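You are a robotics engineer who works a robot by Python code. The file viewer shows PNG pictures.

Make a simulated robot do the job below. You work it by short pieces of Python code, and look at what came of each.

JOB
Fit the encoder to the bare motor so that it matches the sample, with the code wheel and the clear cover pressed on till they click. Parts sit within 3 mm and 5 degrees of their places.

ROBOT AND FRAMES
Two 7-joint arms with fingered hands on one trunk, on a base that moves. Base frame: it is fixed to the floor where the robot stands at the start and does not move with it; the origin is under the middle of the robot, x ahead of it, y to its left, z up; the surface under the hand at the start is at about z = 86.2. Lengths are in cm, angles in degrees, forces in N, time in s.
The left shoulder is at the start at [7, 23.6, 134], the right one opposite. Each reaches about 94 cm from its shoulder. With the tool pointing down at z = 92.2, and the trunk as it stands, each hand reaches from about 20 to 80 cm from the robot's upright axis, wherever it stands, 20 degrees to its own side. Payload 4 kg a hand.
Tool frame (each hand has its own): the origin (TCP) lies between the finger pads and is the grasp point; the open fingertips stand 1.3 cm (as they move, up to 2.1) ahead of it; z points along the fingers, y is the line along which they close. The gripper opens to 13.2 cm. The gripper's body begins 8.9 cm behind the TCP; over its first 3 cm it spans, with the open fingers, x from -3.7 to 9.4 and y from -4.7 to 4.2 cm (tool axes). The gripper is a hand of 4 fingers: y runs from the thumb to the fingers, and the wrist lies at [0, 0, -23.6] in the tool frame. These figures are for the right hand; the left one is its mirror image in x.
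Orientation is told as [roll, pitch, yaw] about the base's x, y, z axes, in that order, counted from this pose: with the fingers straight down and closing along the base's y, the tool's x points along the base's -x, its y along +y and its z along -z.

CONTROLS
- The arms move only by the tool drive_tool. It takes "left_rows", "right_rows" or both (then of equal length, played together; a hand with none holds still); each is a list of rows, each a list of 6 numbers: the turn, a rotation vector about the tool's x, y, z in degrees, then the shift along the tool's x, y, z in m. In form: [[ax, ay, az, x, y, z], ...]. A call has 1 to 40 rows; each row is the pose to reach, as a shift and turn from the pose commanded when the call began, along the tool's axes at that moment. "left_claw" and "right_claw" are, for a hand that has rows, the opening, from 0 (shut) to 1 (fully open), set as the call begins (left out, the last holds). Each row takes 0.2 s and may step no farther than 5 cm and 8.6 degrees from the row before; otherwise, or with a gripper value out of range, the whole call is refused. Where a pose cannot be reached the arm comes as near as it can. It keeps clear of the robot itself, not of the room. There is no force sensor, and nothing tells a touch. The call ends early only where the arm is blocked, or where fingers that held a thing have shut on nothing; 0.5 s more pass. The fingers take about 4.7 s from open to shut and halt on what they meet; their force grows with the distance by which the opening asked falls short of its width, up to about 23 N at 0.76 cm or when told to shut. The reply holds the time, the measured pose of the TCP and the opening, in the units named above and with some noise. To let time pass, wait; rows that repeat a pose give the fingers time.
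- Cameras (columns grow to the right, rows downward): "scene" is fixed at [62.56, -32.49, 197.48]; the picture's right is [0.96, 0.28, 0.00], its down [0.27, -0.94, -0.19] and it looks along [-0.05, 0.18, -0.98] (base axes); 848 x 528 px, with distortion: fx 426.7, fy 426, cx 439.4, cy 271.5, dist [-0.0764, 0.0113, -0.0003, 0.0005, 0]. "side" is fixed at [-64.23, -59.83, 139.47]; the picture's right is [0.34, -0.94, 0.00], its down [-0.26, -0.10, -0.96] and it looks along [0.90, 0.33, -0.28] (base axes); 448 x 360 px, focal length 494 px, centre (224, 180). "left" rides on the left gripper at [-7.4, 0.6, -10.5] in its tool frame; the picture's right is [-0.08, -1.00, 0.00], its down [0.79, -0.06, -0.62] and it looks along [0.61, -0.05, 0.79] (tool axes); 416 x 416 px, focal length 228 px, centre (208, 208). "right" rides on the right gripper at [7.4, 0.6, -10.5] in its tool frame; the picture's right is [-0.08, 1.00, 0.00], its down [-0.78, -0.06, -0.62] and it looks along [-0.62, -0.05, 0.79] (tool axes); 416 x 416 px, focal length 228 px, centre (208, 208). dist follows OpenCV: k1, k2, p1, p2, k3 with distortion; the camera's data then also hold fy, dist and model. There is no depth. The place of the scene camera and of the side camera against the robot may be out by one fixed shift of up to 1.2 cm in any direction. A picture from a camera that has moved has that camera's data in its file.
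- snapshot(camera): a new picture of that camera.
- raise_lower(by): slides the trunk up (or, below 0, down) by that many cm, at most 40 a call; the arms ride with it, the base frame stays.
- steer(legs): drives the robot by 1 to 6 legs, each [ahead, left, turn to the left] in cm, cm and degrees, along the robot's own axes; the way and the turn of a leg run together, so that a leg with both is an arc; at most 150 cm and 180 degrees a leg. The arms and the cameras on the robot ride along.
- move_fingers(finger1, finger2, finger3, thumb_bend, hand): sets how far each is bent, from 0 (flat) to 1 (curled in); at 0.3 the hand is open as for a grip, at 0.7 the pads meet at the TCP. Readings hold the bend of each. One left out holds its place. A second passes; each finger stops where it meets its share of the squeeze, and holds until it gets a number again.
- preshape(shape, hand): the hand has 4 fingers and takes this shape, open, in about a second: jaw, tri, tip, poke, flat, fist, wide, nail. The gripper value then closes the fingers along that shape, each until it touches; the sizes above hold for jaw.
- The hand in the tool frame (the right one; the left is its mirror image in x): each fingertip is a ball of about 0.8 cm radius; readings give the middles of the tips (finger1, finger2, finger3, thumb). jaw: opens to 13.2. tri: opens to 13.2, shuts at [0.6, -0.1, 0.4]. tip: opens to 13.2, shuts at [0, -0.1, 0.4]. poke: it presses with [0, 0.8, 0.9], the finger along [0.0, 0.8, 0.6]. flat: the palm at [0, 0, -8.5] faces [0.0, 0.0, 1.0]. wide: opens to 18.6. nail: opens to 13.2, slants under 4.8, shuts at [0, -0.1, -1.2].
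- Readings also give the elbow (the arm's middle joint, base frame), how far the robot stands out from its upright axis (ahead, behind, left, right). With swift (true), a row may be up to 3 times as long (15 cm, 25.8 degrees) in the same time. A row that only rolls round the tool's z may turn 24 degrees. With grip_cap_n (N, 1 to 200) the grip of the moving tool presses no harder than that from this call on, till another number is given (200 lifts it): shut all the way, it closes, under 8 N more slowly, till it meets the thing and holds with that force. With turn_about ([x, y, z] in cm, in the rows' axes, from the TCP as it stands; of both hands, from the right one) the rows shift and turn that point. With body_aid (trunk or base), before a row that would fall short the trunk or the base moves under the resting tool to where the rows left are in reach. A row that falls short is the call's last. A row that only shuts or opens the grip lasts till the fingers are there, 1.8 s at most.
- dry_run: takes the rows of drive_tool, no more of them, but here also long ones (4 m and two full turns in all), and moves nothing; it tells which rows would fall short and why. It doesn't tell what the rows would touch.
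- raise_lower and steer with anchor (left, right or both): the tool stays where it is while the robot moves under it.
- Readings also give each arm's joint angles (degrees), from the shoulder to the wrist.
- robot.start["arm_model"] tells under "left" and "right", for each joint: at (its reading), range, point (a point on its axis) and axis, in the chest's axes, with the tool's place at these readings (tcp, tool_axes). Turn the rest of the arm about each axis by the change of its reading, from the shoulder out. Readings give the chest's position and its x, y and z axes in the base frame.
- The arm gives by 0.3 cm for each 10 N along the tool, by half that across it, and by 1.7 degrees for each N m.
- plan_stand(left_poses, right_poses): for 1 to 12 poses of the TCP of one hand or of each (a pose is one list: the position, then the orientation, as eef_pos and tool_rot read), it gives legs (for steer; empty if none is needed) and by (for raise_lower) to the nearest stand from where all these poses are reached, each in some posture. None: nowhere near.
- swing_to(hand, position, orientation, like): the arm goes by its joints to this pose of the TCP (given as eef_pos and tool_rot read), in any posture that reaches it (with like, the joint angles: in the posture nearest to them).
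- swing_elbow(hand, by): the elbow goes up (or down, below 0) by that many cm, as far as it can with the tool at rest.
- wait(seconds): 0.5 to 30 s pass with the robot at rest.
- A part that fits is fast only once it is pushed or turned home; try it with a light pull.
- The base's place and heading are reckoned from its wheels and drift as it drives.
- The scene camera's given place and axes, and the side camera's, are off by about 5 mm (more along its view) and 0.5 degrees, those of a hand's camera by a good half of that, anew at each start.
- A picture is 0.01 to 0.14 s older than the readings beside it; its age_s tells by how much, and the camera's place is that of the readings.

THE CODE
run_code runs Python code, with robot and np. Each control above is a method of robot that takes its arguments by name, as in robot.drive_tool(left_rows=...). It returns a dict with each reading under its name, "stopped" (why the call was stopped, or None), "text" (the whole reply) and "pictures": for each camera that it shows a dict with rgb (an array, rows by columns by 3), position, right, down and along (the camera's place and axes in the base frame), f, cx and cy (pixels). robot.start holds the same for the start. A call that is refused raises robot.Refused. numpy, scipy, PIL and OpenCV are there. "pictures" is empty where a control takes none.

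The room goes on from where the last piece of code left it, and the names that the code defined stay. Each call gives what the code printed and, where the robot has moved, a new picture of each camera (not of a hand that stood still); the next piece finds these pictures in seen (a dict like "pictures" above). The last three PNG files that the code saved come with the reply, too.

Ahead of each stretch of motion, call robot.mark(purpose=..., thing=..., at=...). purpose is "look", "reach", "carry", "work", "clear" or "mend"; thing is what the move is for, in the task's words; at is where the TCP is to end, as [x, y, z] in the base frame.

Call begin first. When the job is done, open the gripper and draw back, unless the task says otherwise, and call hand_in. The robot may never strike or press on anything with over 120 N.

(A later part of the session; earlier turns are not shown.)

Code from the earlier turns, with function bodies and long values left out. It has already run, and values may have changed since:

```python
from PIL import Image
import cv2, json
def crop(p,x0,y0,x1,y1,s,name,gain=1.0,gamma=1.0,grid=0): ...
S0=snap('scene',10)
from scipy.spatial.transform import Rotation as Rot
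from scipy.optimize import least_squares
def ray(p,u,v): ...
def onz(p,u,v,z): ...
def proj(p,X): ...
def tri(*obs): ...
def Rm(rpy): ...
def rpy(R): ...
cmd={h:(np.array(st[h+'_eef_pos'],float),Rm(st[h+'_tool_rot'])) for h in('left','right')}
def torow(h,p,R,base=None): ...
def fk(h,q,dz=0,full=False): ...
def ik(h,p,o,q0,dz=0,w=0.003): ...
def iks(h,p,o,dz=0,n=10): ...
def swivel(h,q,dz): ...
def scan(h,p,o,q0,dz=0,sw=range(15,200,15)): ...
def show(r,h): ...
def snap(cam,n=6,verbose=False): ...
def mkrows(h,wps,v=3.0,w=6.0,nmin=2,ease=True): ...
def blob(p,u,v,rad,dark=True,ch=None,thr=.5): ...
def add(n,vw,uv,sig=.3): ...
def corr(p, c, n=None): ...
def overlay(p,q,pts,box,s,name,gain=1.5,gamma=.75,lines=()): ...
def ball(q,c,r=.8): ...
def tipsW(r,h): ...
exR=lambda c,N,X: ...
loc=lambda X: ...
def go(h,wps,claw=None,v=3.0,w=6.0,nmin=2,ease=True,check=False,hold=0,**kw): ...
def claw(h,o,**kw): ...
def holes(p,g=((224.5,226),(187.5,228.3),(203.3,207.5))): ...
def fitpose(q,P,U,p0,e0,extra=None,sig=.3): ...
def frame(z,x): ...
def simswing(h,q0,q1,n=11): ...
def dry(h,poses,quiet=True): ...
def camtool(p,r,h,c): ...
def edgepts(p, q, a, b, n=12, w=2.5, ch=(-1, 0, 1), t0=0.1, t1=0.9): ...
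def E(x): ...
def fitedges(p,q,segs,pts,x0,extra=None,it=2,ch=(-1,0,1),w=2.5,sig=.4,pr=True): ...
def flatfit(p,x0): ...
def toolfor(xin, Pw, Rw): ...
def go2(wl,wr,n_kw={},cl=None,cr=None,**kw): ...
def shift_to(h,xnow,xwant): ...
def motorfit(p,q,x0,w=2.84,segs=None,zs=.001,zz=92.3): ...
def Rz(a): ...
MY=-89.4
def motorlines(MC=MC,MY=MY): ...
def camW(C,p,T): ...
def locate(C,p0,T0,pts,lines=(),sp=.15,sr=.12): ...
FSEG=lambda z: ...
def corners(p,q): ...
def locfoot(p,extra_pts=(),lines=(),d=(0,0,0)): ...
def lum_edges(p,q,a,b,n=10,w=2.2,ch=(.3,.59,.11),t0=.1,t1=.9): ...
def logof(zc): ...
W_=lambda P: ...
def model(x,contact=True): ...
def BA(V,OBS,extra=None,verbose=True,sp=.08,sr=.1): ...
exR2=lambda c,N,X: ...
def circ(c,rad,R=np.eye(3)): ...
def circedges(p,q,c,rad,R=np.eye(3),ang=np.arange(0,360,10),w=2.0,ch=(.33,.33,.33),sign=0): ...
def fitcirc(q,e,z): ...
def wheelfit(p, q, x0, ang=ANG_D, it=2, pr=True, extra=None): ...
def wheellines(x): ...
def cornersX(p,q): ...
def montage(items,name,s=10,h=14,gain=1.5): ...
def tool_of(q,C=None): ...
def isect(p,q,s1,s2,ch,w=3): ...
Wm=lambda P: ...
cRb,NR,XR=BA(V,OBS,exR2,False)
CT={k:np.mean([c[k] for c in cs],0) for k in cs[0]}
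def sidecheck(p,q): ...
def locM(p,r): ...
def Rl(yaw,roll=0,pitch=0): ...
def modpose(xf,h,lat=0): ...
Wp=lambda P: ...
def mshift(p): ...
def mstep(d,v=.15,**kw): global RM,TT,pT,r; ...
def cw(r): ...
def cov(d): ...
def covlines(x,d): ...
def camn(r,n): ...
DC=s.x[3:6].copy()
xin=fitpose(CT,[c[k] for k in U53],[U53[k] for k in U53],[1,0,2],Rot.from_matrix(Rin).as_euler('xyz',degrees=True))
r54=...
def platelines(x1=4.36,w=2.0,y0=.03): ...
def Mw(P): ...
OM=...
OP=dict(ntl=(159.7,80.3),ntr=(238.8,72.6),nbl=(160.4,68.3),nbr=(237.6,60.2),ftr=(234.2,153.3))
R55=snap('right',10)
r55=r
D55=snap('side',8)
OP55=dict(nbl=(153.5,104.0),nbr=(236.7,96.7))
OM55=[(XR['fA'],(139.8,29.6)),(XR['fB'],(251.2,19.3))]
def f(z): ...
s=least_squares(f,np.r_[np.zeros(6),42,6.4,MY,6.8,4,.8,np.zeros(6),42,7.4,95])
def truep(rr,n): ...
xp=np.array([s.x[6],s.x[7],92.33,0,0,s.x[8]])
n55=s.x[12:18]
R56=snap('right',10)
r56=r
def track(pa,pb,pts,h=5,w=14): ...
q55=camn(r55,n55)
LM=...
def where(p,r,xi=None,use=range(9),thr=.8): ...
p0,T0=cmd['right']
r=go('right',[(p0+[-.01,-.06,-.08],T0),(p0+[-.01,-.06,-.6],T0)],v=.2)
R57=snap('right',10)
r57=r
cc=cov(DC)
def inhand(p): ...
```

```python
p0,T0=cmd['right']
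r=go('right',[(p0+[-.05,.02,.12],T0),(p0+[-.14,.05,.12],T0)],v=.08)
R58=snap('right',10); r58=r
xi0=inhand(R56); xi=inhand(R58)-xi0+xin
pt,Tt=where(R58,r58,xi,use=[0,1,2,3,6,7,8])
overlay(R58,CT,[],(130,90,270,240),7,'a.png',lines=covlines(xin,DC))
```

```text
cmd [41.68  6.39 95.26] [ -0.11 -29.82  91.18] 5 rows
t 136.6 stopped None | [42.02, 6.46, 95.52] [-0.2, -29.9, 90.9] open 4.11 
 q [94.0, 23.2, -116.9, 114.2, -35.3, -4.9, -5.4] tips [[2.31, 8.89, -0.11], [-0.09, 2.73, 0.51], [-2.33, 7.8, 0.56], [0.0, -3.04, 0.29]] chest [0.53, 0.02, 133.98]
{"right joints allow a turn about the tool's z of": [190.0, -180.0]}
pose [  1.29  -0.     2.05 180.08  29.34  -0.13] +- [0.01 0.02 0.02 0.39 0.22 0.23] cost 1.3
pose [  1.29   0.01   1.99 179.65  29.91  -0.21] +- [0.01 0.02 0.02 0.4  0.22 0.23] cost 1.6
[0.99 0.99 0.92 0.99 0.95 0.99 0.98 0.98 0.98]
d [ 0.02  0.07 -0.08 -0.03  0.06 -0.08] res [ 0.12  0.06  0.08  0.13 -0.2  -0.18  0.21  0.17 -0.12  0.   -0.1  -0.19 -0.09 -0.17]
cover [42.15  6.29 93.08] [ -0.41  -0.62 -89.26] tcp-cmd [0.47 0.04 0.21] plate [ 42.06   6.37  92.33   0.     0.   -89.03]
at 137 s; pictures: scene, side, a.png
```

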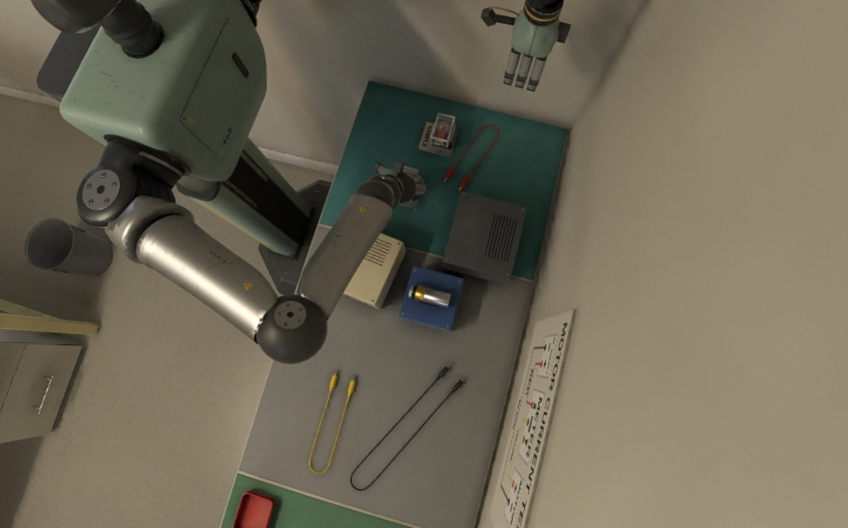

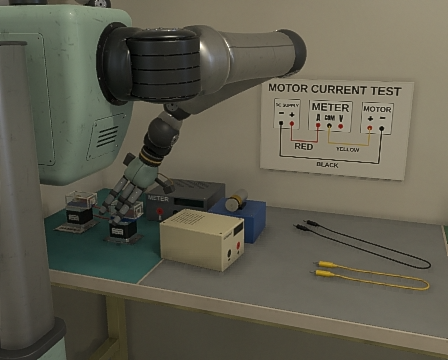

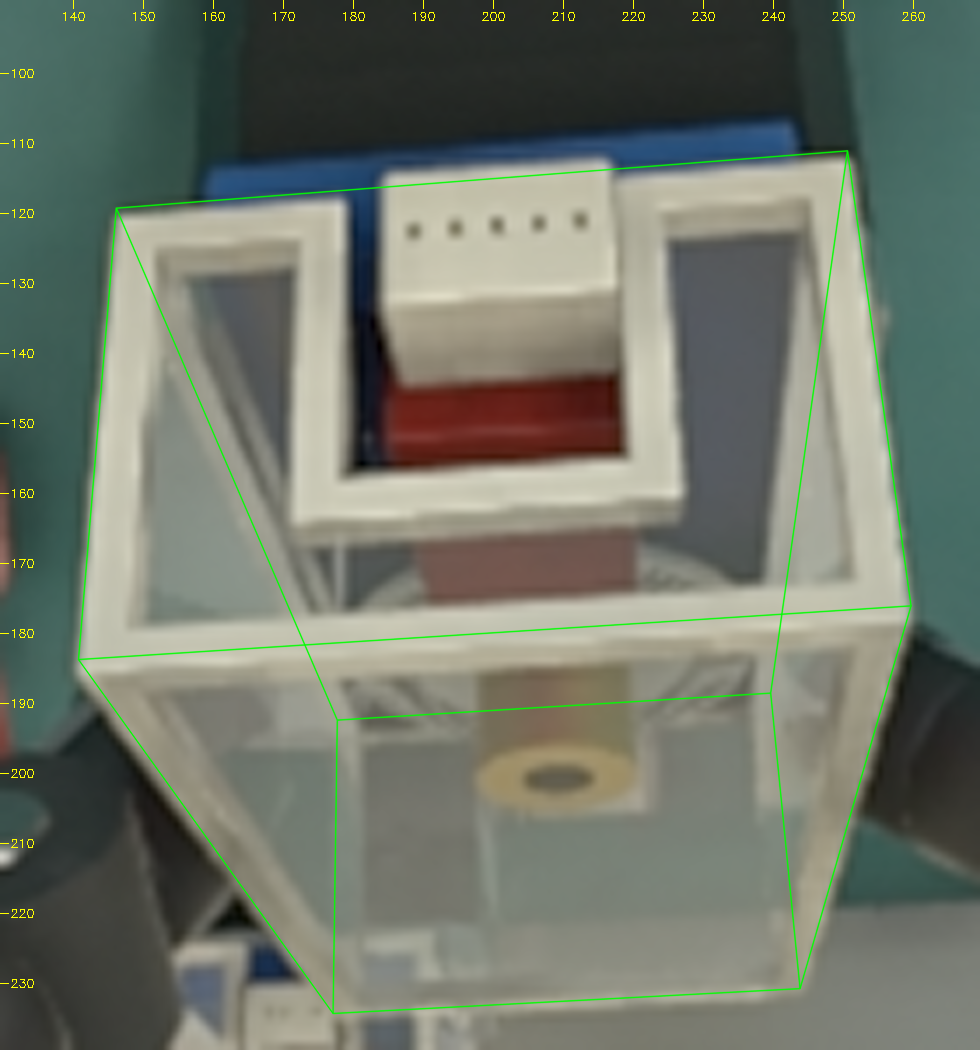

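```python
p0,T0=cmd['right']
r=go('right',[(p0+[.0,.01,.22],T0)],v=.1)
R59=snap('right',10); r59=r
xi=inhand(R59)-xi0+xin
pt,Tt=where(R59,r59,xi,use=[0,1,2,3,6,7,8])
overlay(R59,CT,[],(130,90,270,240),7,'a.png',lines=covlines(xin,DC))
```

```text
cmd [41.68  6.4  95.48] [ -0.11 -29.82  91.18] 5 rows
t 137.7 stopped None | [41.8, 6.52, 95.62] [0.0, -29.8, 90.8] open 4.08 
 q [94.1, 23.1, -116.8, 114.4, -35.5, -5.0, -5.1] tips [[2.31, 8.89, -0.11], [-0.09, 2.73, 0.51], [-2.33, 7.8, 0.56], [0.0, -3.04, 0.29]] chest [0.44, 0.05, 133.92]
{"right joints allow a turn about the tool's z of": [190.0, -180.0]}
pose [  1.27   0.01   2.07 180.07  28.62  -0.17] +- [0.01 0.02 0.02 0.39 0.23 0.23] cost 1.3
[0.99 0.99 0.93 1.   0.91 0.95 0.98 0.97 0.97]
d [ 0.09  0.04 -0.18 -0.03  0.02 -0.04] res [-0.    0.09  0.11  0.12 -0.22 -0.13  0.11  0.17  0.   -0.14 -0.06 -0.08 -0.04 -0.26]
cover [41.99  6.37 93.02] [ -0.13   0.57 -89.25] tcp-cmd [ 0.31  0.06 -0.01] plate [ 42.06   6.37  92.33   0.     0.   -89.03]
at 138 s; pictures: scene, side, a.png
```

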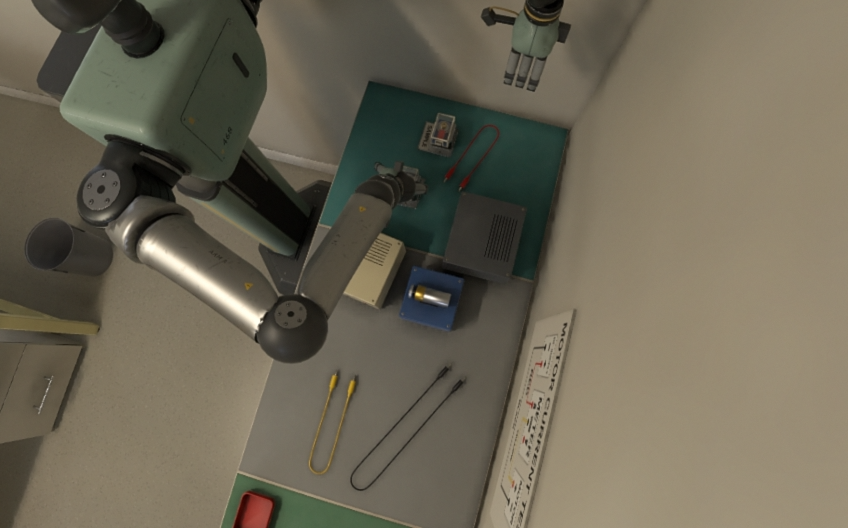

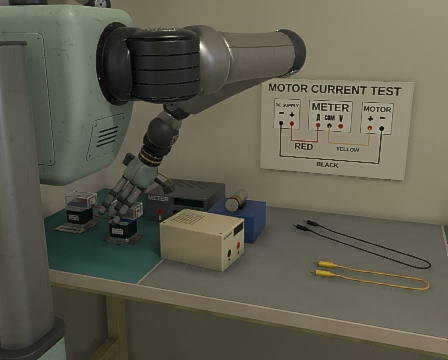

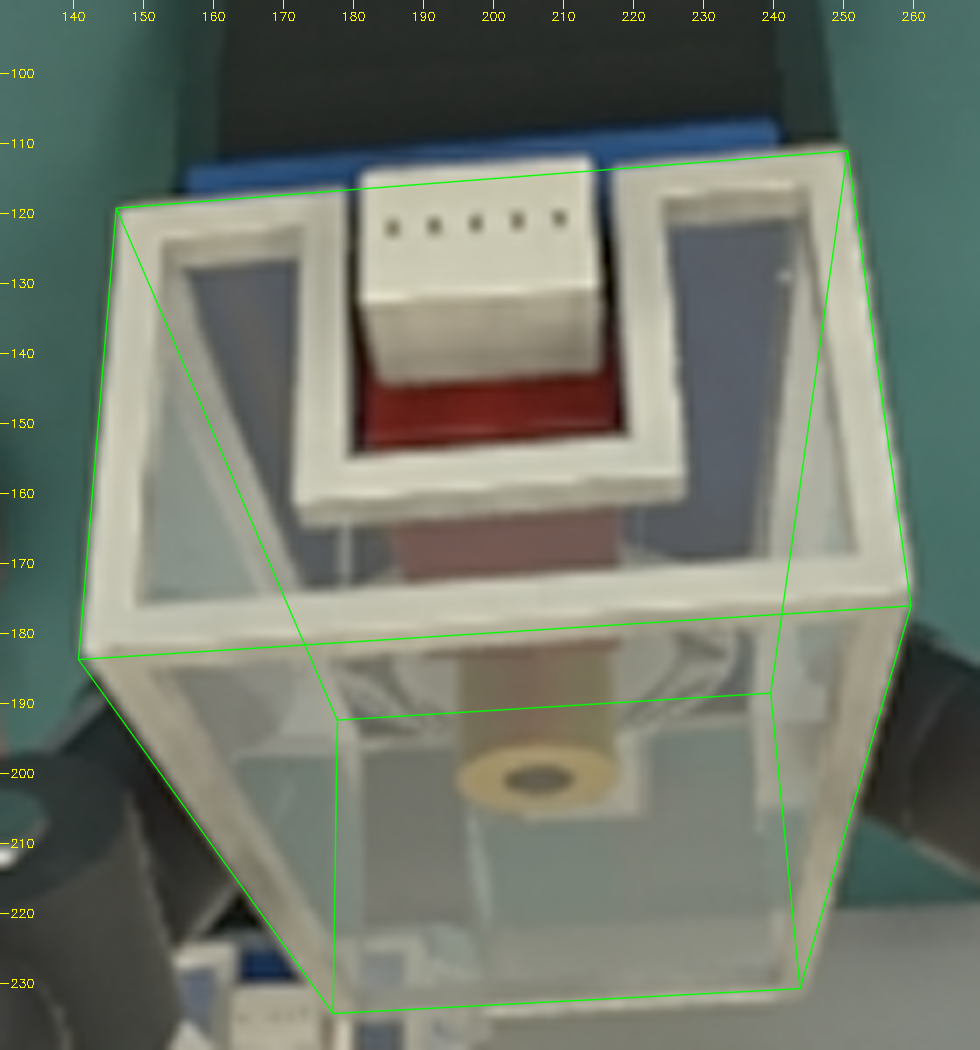

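```python
p0,T0=cmd['right']
r=go('right',[(p0+[.0,.18,0],T0),(p0+[.0,.18,-.25],T0)],v=.12)
R60=snap('right',10); r60=r
xi=inhand(R60)-xi0+xin
pt,Tt=where(R60,r60,xi,use=[0,1,2,3,6,7,8])
overlay(R60,CT,[],(130,90,270,240),7,'a.png',lines=covlines(xin,DC))
```

```text
cmd [41.68  6.58 95.23] [ -0.11 -29.82  91.18] 6 rows
t 139.2 stopped None | [41.85, 6.76, 95.16] [-0.1, -29.8, 90.8] open 4.07 
 q [93.6, 22.7, -116.8, 114.0, -35.4, -5.4, -5.2] tips [[2.31, 8.89, -0.11], [-0.09, 2.73, 0.51], [-2.33, 7.8, 0.56], [0.0, -3.04, 0.29]] chest [0.44, 0.04, 133.93]
{"right joints allow a turn about the tool's z of": [190.0, -180.0]}
pose [  1.3    0.     2.03 180.28  29.88  -0.04] +- [0.01 0.02 0.02 0.39 0.23 0.23] cost 1.4
[1.   1.   0.95 0.99 0.92 0.94 0.98 0.98 0.97]
d [-0.01  0.03 -0.    0.01  0.02 -0.04] res [ 0.39  0.13 -0.06 -0.11 -0.27  0.12  0.08 -0.28 -0.06  0.16 -0.11 -0.1  -0.04  0.08]
cover [41.95  6.56 92.75] [  0.1   -0.65 -89.41] tcp-cmd [ 0.26  0.11 -0.05] plate [ 42.06   6.37  92.33   0.     0.   -89.03]
at 139 s; pictures: scene, right, side, a.png
```

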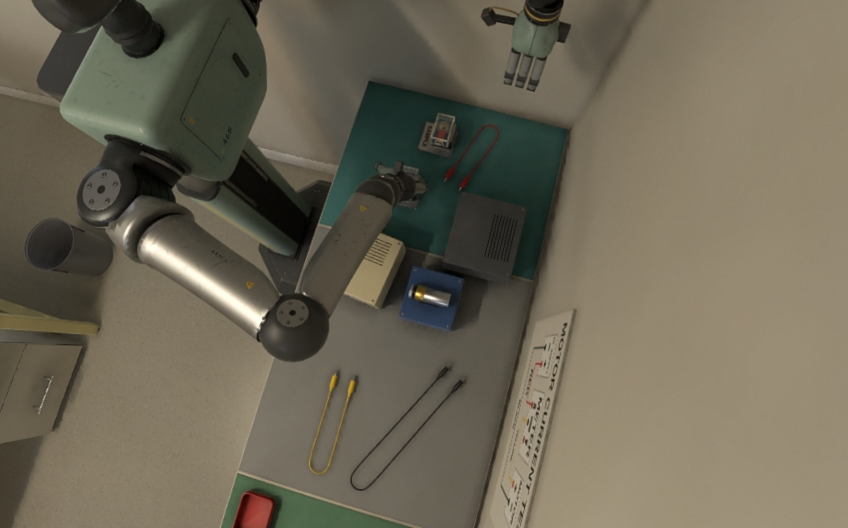

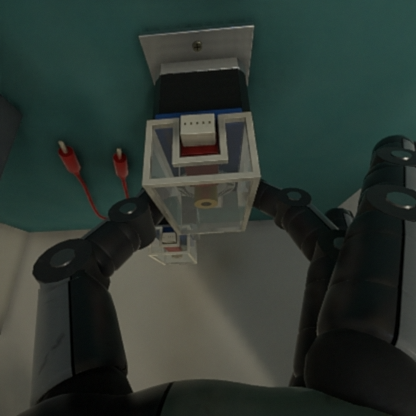

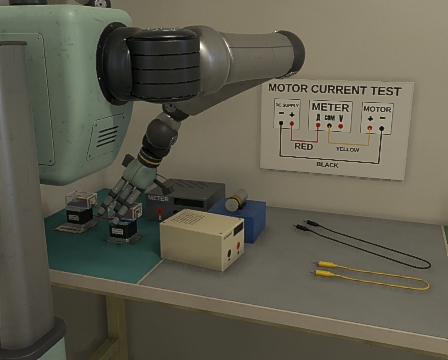

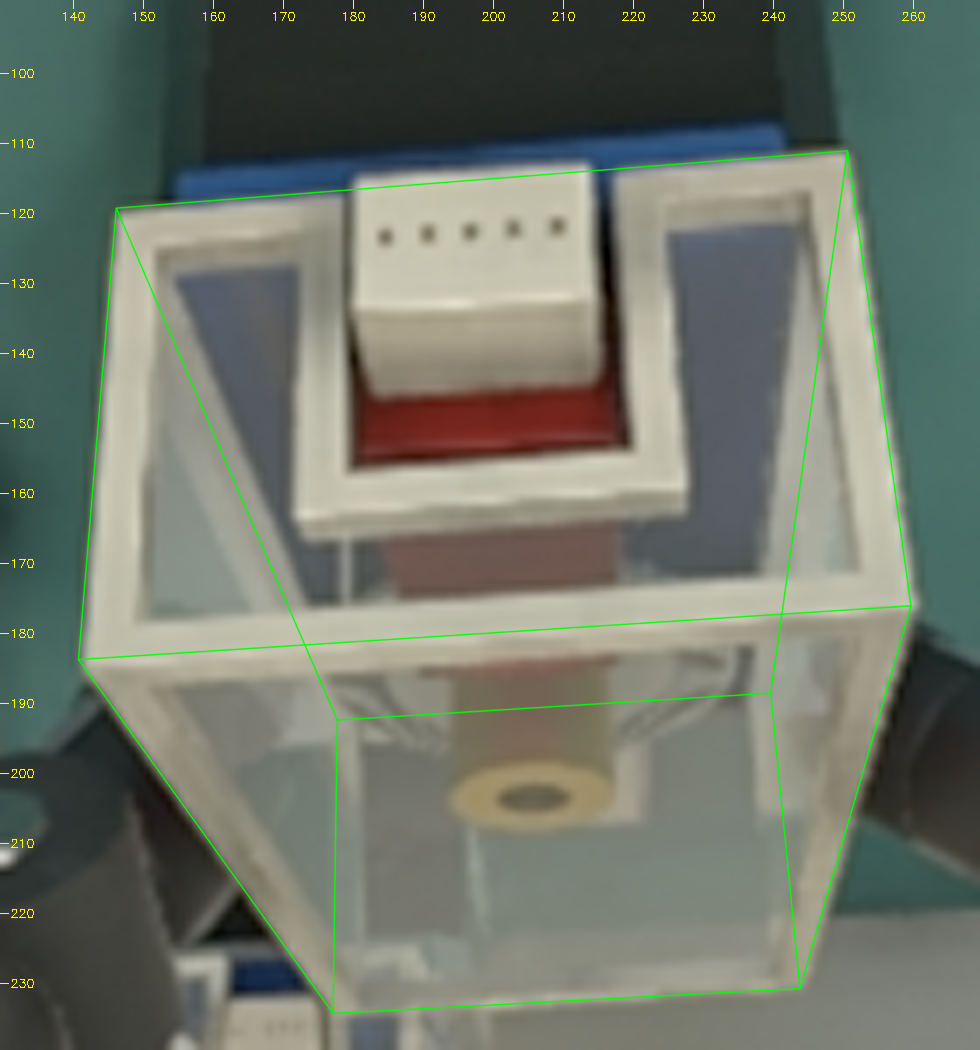

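```python
robot.mark(purpose='work',thing='clear cover',at=[42,6.6,94.7])
p0,T0=cmd['right']
r=go('right',[(p0+[.04,-.07,-.25],T0),(p0+[.04,-.07,-.85],T0)],v=.2,grip_cap_n=22)
R61=snap('right',10); r61=r
xi=inhand(R61)-xi0+xin
pt,Tt=where(R61,r61,xi,use=[0,1,2,3,6,7,8])
overlay(R61,CT,[],(130,90,270,240),7,'a.png',lines=covlines(xin,DC))
```

```text
cmd [41.72  6.51 94.38] [ -0.11 -29.82  91.18] 7 rows
t 140.7 stopped None | [41.88, 6.58, 94.55] [-0.1, -29.9, 90.8] open 4.03 
 q [92.8, 22.8, -117.2, 113.4, -34.8, -5.5, -6.2] tips [[2.31, 7.91, 0.35], [0.02, 2.6, 0.47], [-2.36, 7.72, 0.32], [0.08, -2.91, 0.25]] chest [0.4, 0.03, 133.93]
{"right joints allow a turn about the tool's z of": [190.0, -180.0]}
pose [  1.29   0.01   1.98 179.67  29.96  -0.25] +- [0.01 0.02 0.02 0.4  0.23 0.23] cost 1.9
[0.99 1.   0.93 1.   0.56 0.46 0.93 0.98 0.98]
d [ 0.03  0.16  0.01 -0.02  0.    0.04] res [ 0.2   0.06  0.15 -0.25 -0.35 -0.05 -0.06  0.59 -0.01 -0.09 -0.05 -0.12  0.1  -0.18]
cover [42.02  6.49 92.21] [ -0.39  -0.66 -89.15] tcp-cmd [0.3  0.13 0.21] plate [ 42.06   6.37  92.33   0.     0.   -89.03]
at 141 s; pictures: scene, right, side, a.png
```

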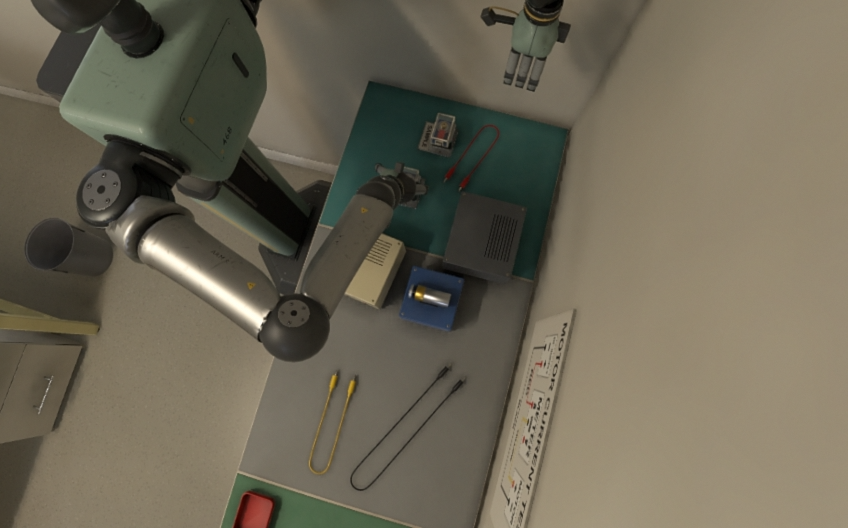

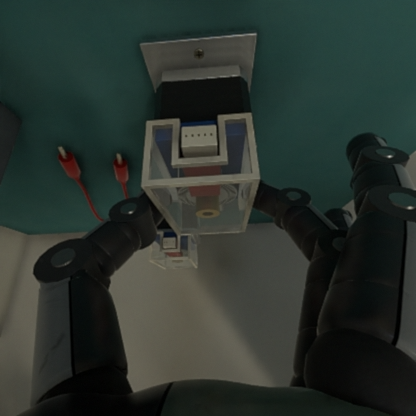

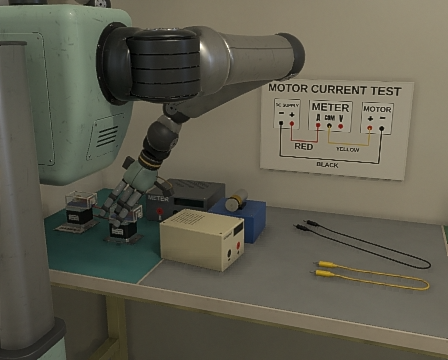

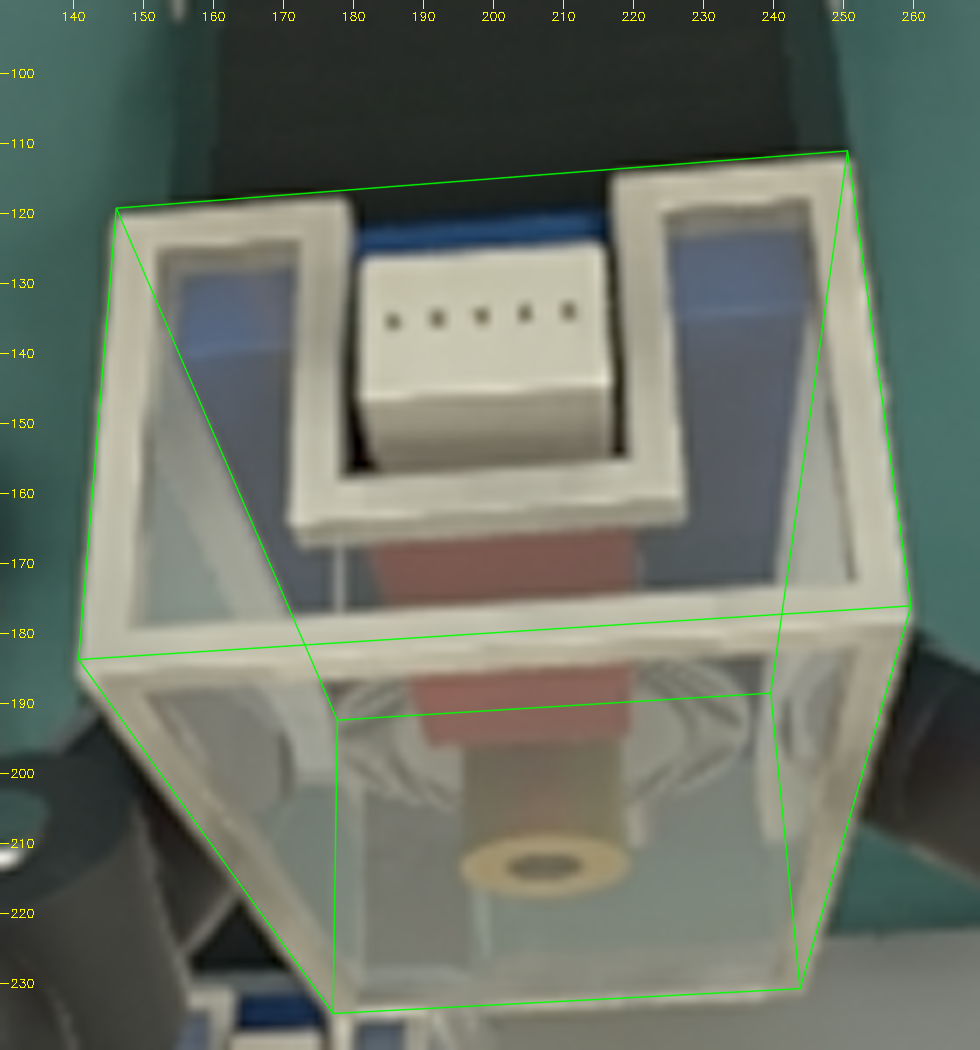

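```python
p0,T0=cmd['right']
r=go('right',[(p0+[0,.04,-.55],T0)],v=.2,hold=2)
R62=snap('right',10); r62=r
xi=inhand(R62)-xi0+xin
pt,Tt=where(R62,r62,xi,use=[0,1,2,3,6,7,8])
overlay(R62,CT,[],(130,90,270,240),7,'a.png',lines=covlines(xin,DC))
```

```text
cmd [41.72  6.55 93.83] [ -0.11 -29.82  91.18] 7 rows
t 142.2 stopped None | [41.92, 6.68, 94.44] [-0.2, -30.1, 91.0] open 4.07 
 q [92.5, 22.8, -117.2, 113.0, -34.6, -5.5, -6.6] tips [[2.31, 7.91, 0.35], [-0.08, 2.78, 0.43], [-2.36, 7.72, 0.32], [0.08, -2.91, 0.25]] chest [0.35, -0.07, 133.99]
{"right joints allow a turn about the tool's z of": [190.0, -180.0]}
pose [  1.28   0.04   1.88 179.67  30.26  -0.15] +- [0.01 0.02 0.02 0.39 0.23 0.23] cost 2.3
[0.99 1.   0.93 0.99 0.27 0.33 0.91 0.97 0.97]
d [ 0.03  0.09  0.02 -0.03 -0.   -0.03] res [-0.01  0.27  0.09 -0.11 -0.28 -0.03  0.32  0.09 -0.01 -0.   -0.19 -0.13 -0.01 -0.17]
cover [42.02  6.49 92.2 ] [ -0.36  -0.77 -89.16] tcp-cmd [0.33 0.12 0.66] plate [ 42.06   6.37  92.33   0.     0.   -89.03]
at 142 s; pictures: scene, side, a.png
```

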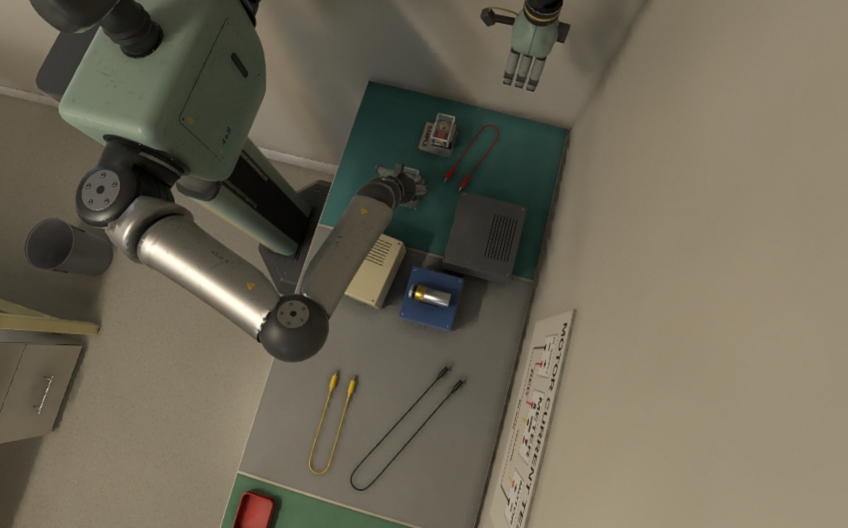

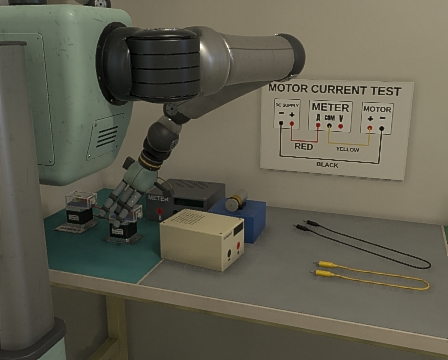

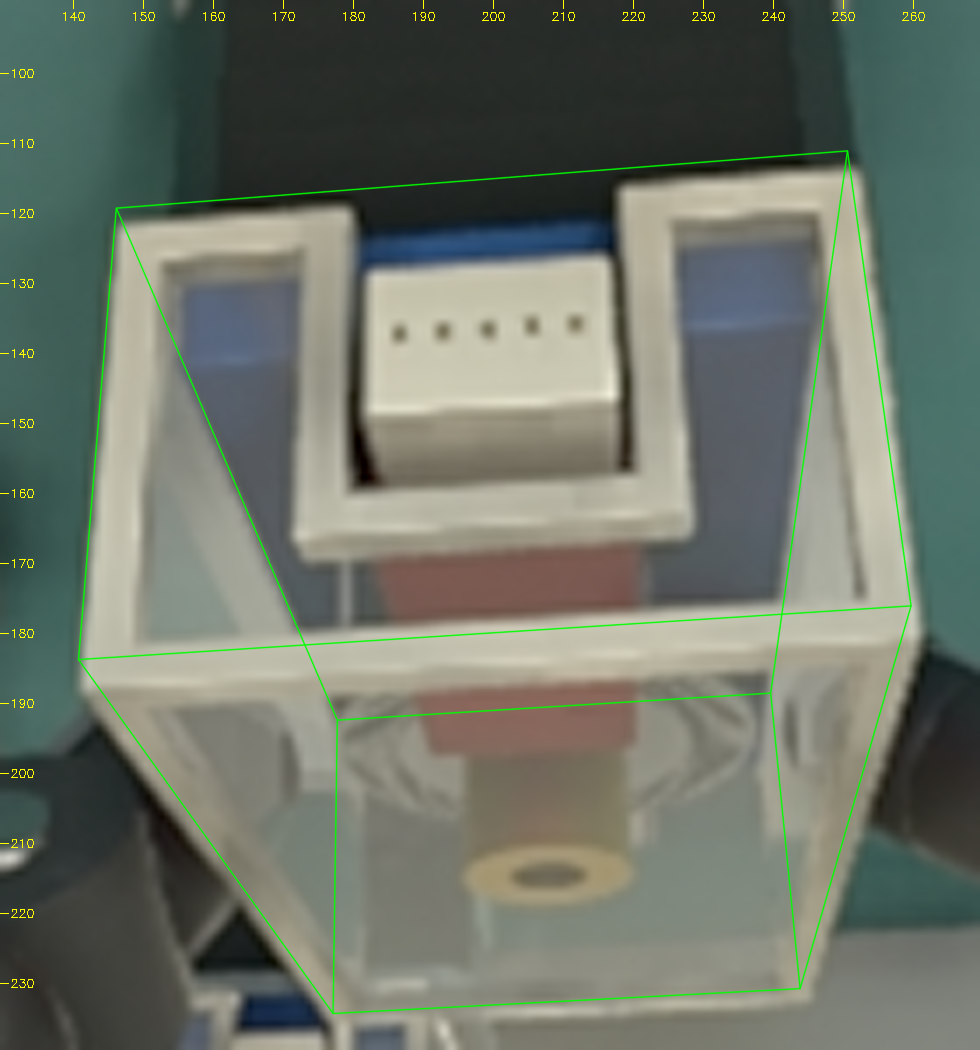

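```python
p0,T0=cmd['right']
r=go('right',[(p0+[0.02,0,.65],T0)],v=.35)
r=go('right',[(p0+[0.02,0,.70],T0)],v=.35,hold=1,grip_cap_n=3)
R63=snap('right',8); r63=r
xi=inhand(R63)-xi0+xin; where(R63,r63,xi,use=[0,1,2,3,6,7,8])
r=go('right',[(p0+[0.02,0,1.15],T0)],v=.15)
R64=snap('right',10); r64=r
xi=inhand(R64)-xi0+xin; pt,Tt=where(R64,r64,xi,use=[0,1,2,3,6,7,8])
overlay(R63,CT,[],(130,90,270,240),7,'a.png',lines=covlines(xin,DC))
overlay(R64,CT,[],(130,90,270,240),7,'b.png',lines=covlines(xin,DC))
```

```text
cmd [41.74  6.55 94.48] [ -0.11 -29.82  91.18] 4 rows
t 143.2 stopped None | [41.9, 6.65, 94.53] [0.0, -29.9, 90.8] open 4.07 
 q [92.7, 22.8, -117.0, 113.3, -35.0, -5.4, -6.3] tips [[2.31, 7.91, 0.35], [0.09, 2.75, 0.54], [-2.36, 7.72, 0.32], [0.08, -2.91, 0.25]] chest [0.56, 0.07, 134.04]
{"right joints allow a turn about the tool's z of": [190.0, -180.0]}
cmd [41.74  6.55 94.53] [ -0.11 -29.82  91.18] 3 rows
t 144.3 stopped None | [41.89, 6.62, 94.56] [-0.1, -29.9, 90.8] open 4.18 
 q [92.7, 22.8, -117.0, 113.3, -35.0, -5.6, -6.2] tips [[2.23, 7.9, 0.34], [-0.03, 2.96, 0.53], [-2.29, 7.99, 0.32], [0.03, -2.96, 0.39]] chest [0.57, 0.02, 134.06]
{"right joints allow a turn about the tool's z of": [190.0, -180.0]}
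pose [  1.28   0.02   1.98 179.66  30.    -0.25] +- [0.01 0.02 0.02 0.4  0.23 0.23] cost 2.3
[0.99 0.99 0.91 0.99 0.44 0.32 0.92 0.97 0.98]
d [ 0.04  0.1  -0.01 -0.03  0.03 -0.01] res [-0.09  0.23  0.03 -0.05 -0.25 -0.04  0.28  0.02 -0.02  0.06 -0.16 -0.33  0.22  0.01]
cover [42.02  6.48 92.21] [ -0.43  -0.71 -89.2 ] tcp-cmd [0.29 0.08 0.05] plate [ 42.06   6.37  92.33   0.     0.   -89.03]
cmd [41.74  6.55 94.98] [ -0.11 -29.82  91.18] 6 rows
t 145.8 stopped None | [41.98, 6.54, 94.75] [0.0, -29.7, 90.9] open 4.18 
 q [93.0, 22.8, -116.8, 113.6, -35.4, -5.4, -5.9] tips [[2.32, 8.97, -0.32], [-0.03, 2.96, 0.53], [-2.33, 9.03, -0.26], [0.03, -3.08, 0.41]] chest [0.58, -0.02, 134.0]
{"right joints allow a turn about the tool's z of": [190.0, -180.0]}
pose [  1.33   0.03   2.16 179.8   29.78  -0.25] +- [0.01 0.02 0.02 0.4  0.22 0.23] cost 1.7
[0.98 0.99 0.93 0.99 0.37 0.36 0.95 0.97 0.99]
d [-0.04  0.14 -0.01 -0.01  0.03 -0.08] res [ 0.25 -0.19 -0.02  0.03 -0.42 -0.01  0.4   0.36 -0.03  0.01 -0.2  -0.14 -0.04 -0.14]
cover [42.01  6.47 92.21] [ -0.38  -0.67 -89.13] tcp-cmd [ 0.3   0.03 -0.22] plate [ 42.06   6.37  92.33   0.     0.   -89.03]
at 146 s; pictures: scene, side, a.png, b.png
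```

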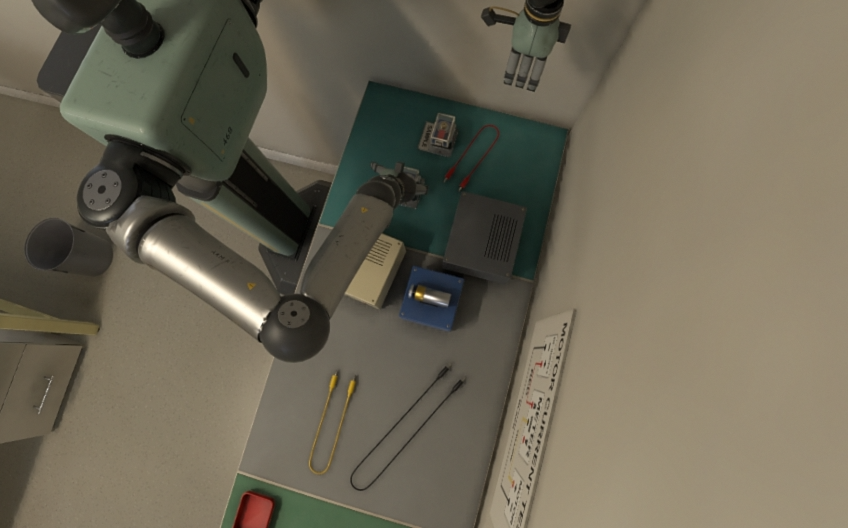

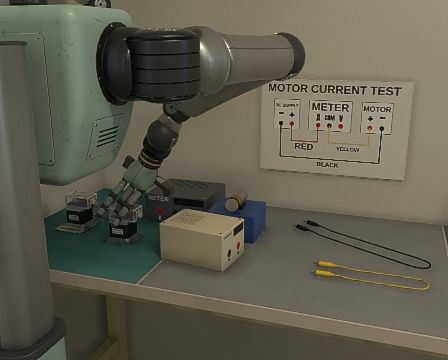

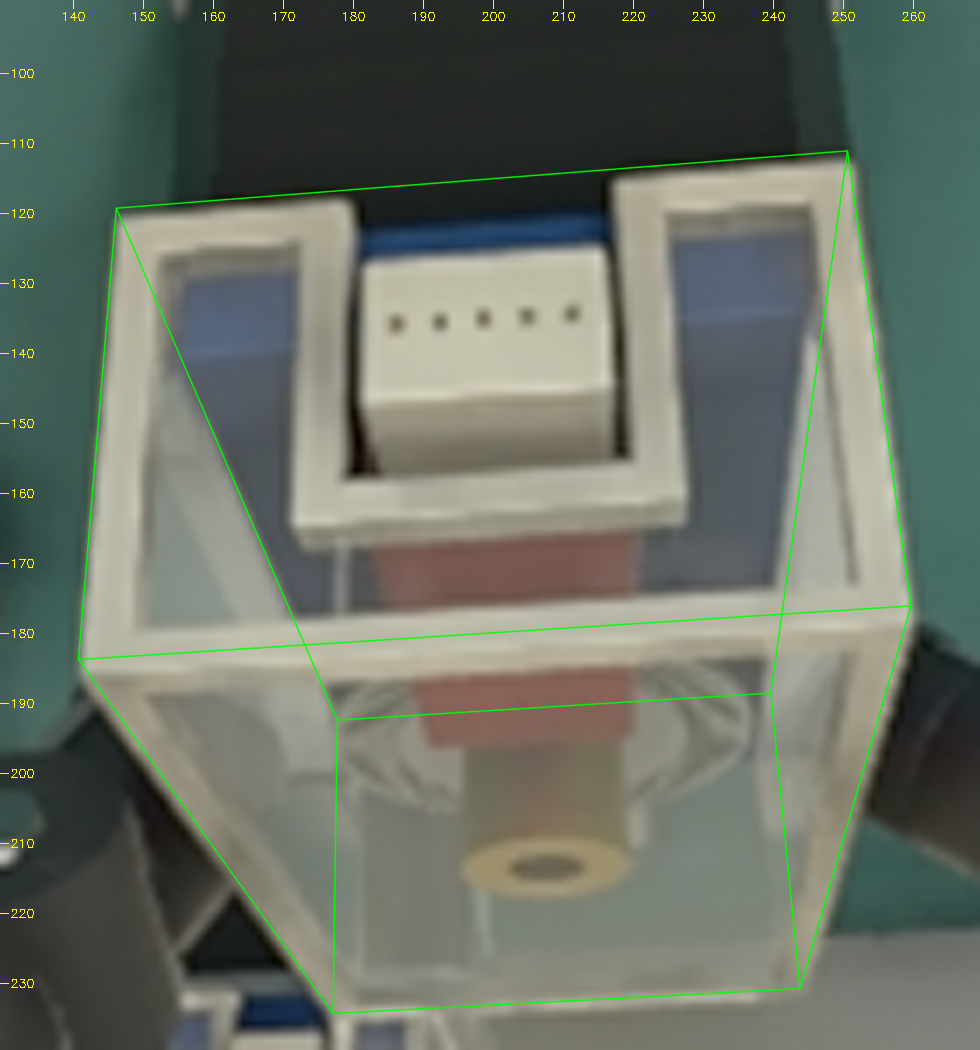

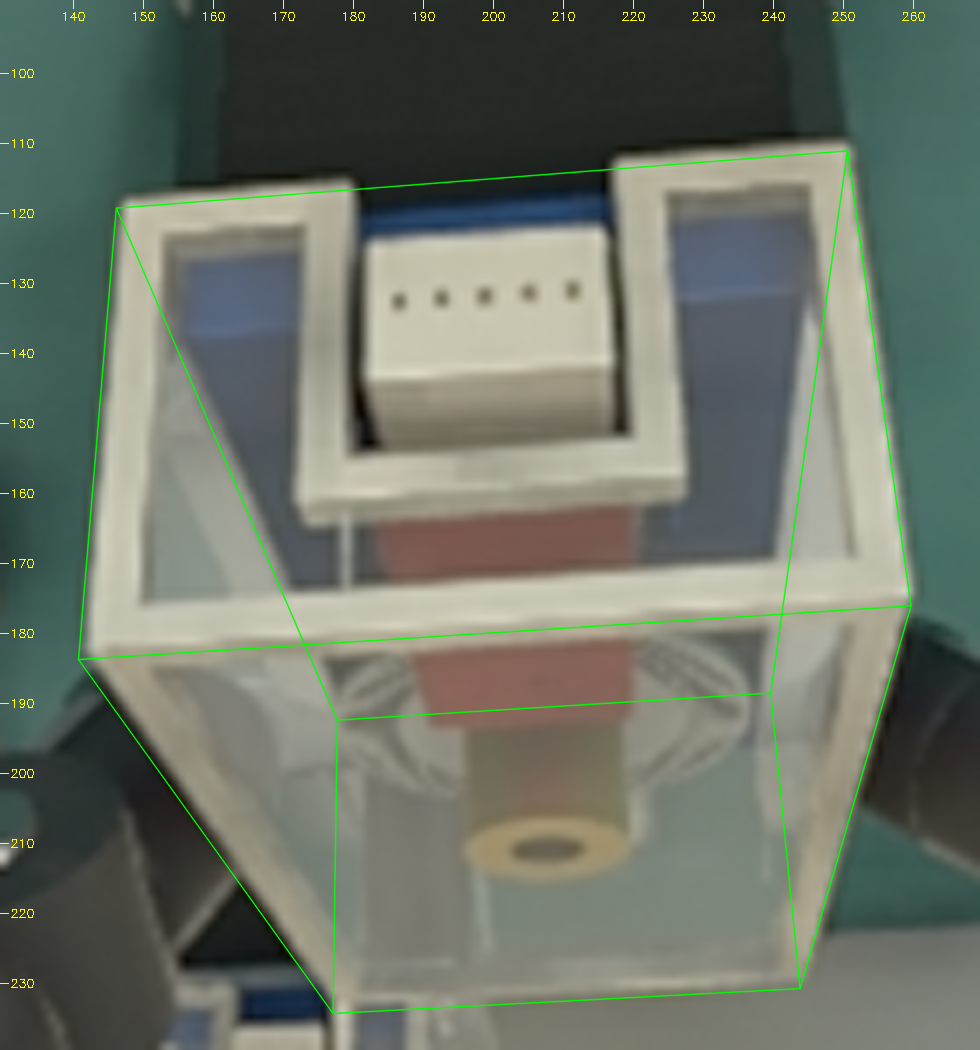

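```python
robot.mark(purpose='clear',thing='clear cover',at=[40,-5,109])
r=claw('right',6.4)
p0,T0=cmd['right']
if r['right_opening']>5.5:
    r=go('right',[(p0+[0,-.8,4],T0),((40,-5,109),(0,-22,88))],v=2.6,check=True)
R65=snap('right',12); r65=r; S65=snap('scene',12); D65=snap('side',12)
crop(R65,130,70,270,240,6,'a.png',1.7,.85,10)
crop(S65,375,105,470,215,9,'s.png',1.6,.8,10)
crop(D65,55,175,150,245,11,'d.png',1.5,.85,10)
```

```text
t 147.5 stopped None | [41.99, 6.47, 94.93] [-0.2, -29.8, 90.9] open 6.3 
 q [93.1, 22.9, -116.7, 113.7, -35.4, -5.4, -5.8] tips [[2.24, 10.18, -1.2], [-0.06, 4.09, 0.46], [-2.29, 10.26, -1.2], [-0.02, -4.13, 0.46]] chest [0.55, -0.03, 134.01]
{"right joints allow a turn about the tool's z of": [190.0, -180.0]}
cmd [ 40.  -5. 109.] [  0. -22.  88.] 10 rows
t 150.0 stopped None | [40.3, -5.02, 108.92] [-0.1, -22.1, 88.2] open 6.31 
 q [115.5, 40.1, -111.6, 131.8, -51.3, 9.5, 5.6] tips [[2.29, 10.09, -1.06], [-0.06, 4.09, 0.46], [-2.27, 10.3, -1.4], [-0.02, -4.13, 0.46]] chest [0.42, -0.03, 133.98]
{"right joints allow a turn about the tool's z of": [170.0, -180.0]}
at 150 s; pictures: scene, right, side, a.png, s.png, d.png
```

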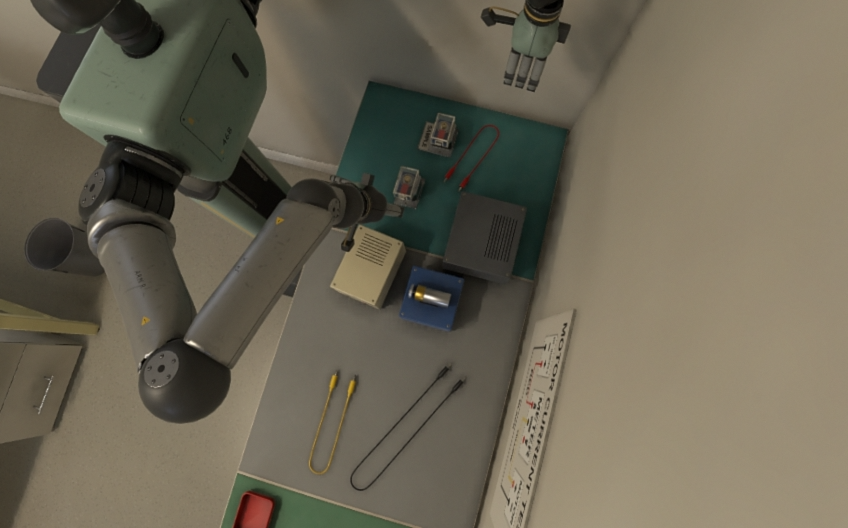

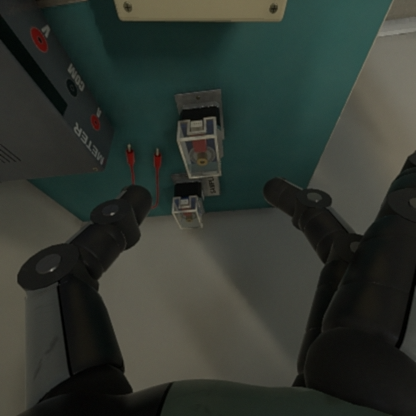

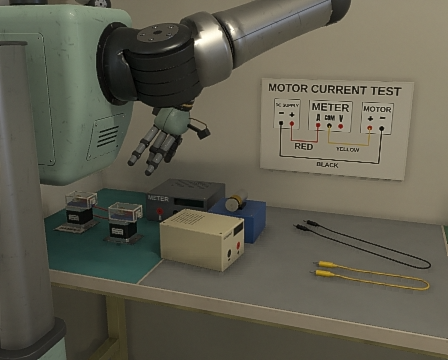

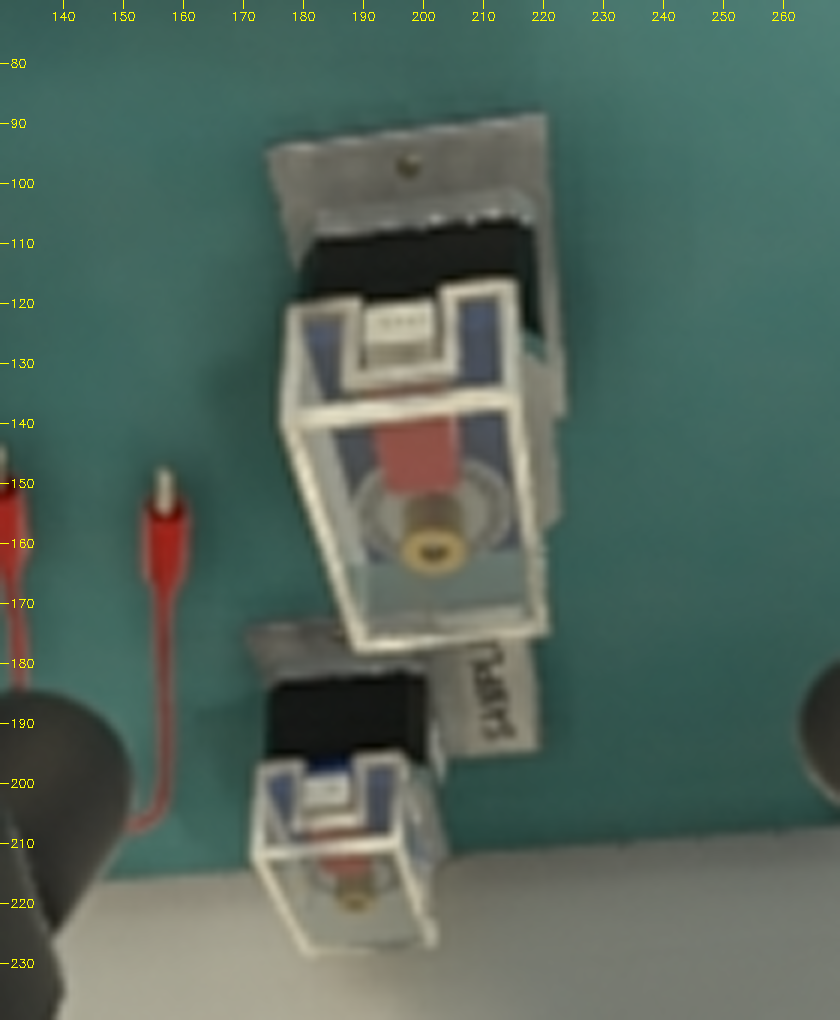

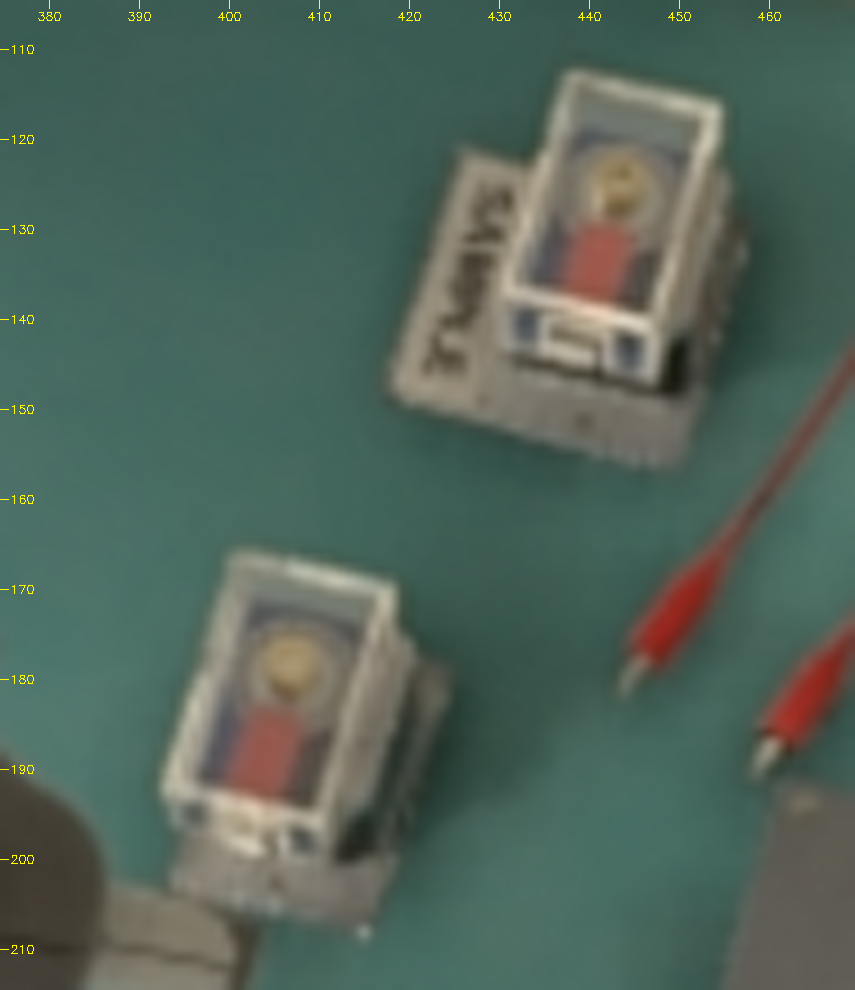

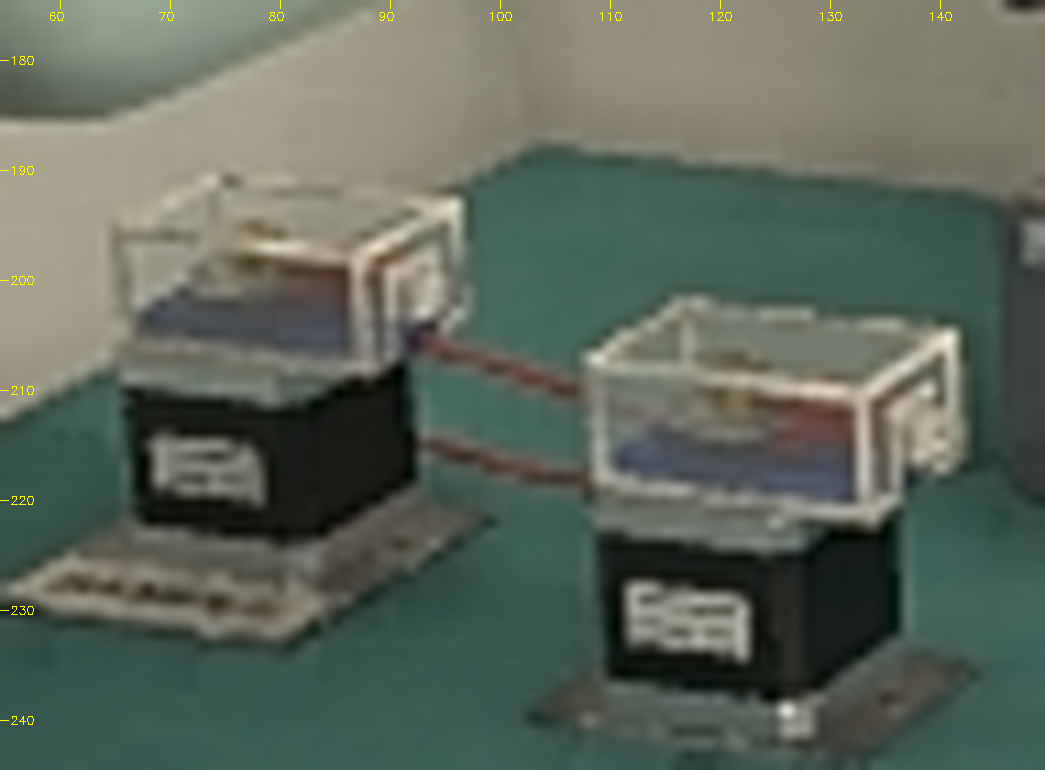

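```python
q65=cw(r65)
for nm,hub,red,con,top in (('mine',(201.7,161.3),(199.7,151.3),(196,123),(196,137.6)),('sample',(188.7,219),(187,215),(183.7,201),(184,211))):
    h=onz(q65,*hub,94.95); print(nm,h,'reader nose',h[1]-onz(q65,*red,94.55)[1],'connector',h[1]-onz(q65,*con,93.65)[1],'cover end',h[1]-onz(q65,*top,95.45)[1])
qS=corr(S65,np.zeros(6))
for nm,hub,red in (('mine',(406.8,178),(404,188)),('sample',(443.5,124.7),(441,134))):
    h=onz(qS,*blob(S65,*hub,4,False,[1,1,-2]),94.8); c_=onz(qS,*blob(S65,*red,7,False,[1,-1,0]),94.55); print(nm,h,c_-h)
a=np.hstack([S0['rgb'][70:500,230:580],S65['rgb'][70:500,230:580]]); Image.fromarray(cv2.resize(np.clip(a*1.5,0,255).astype(np.uint8),None,fx=2,fy=2,interpolation=cv2.INTER_CUBIC)).save('cmp.png')
```

```text
mine [41.94  7.5  94.95] reader nose 1.4872759010978065 connector 5.2246570278765105 cover end 4.677740670978949
sample [46.62 24.02 94.95] reader nose 0.9748595806703122 connector 4.776318563096645 cover end 4.243337832819485
mine [42.41  7.23 94.8 ] [ 0.09 -2.79 -0.25]
sample [47.18 24.36 94.8 ] [ 0.1  -2.55 -0.25]
at 150 s; pictures: cmp.png
```

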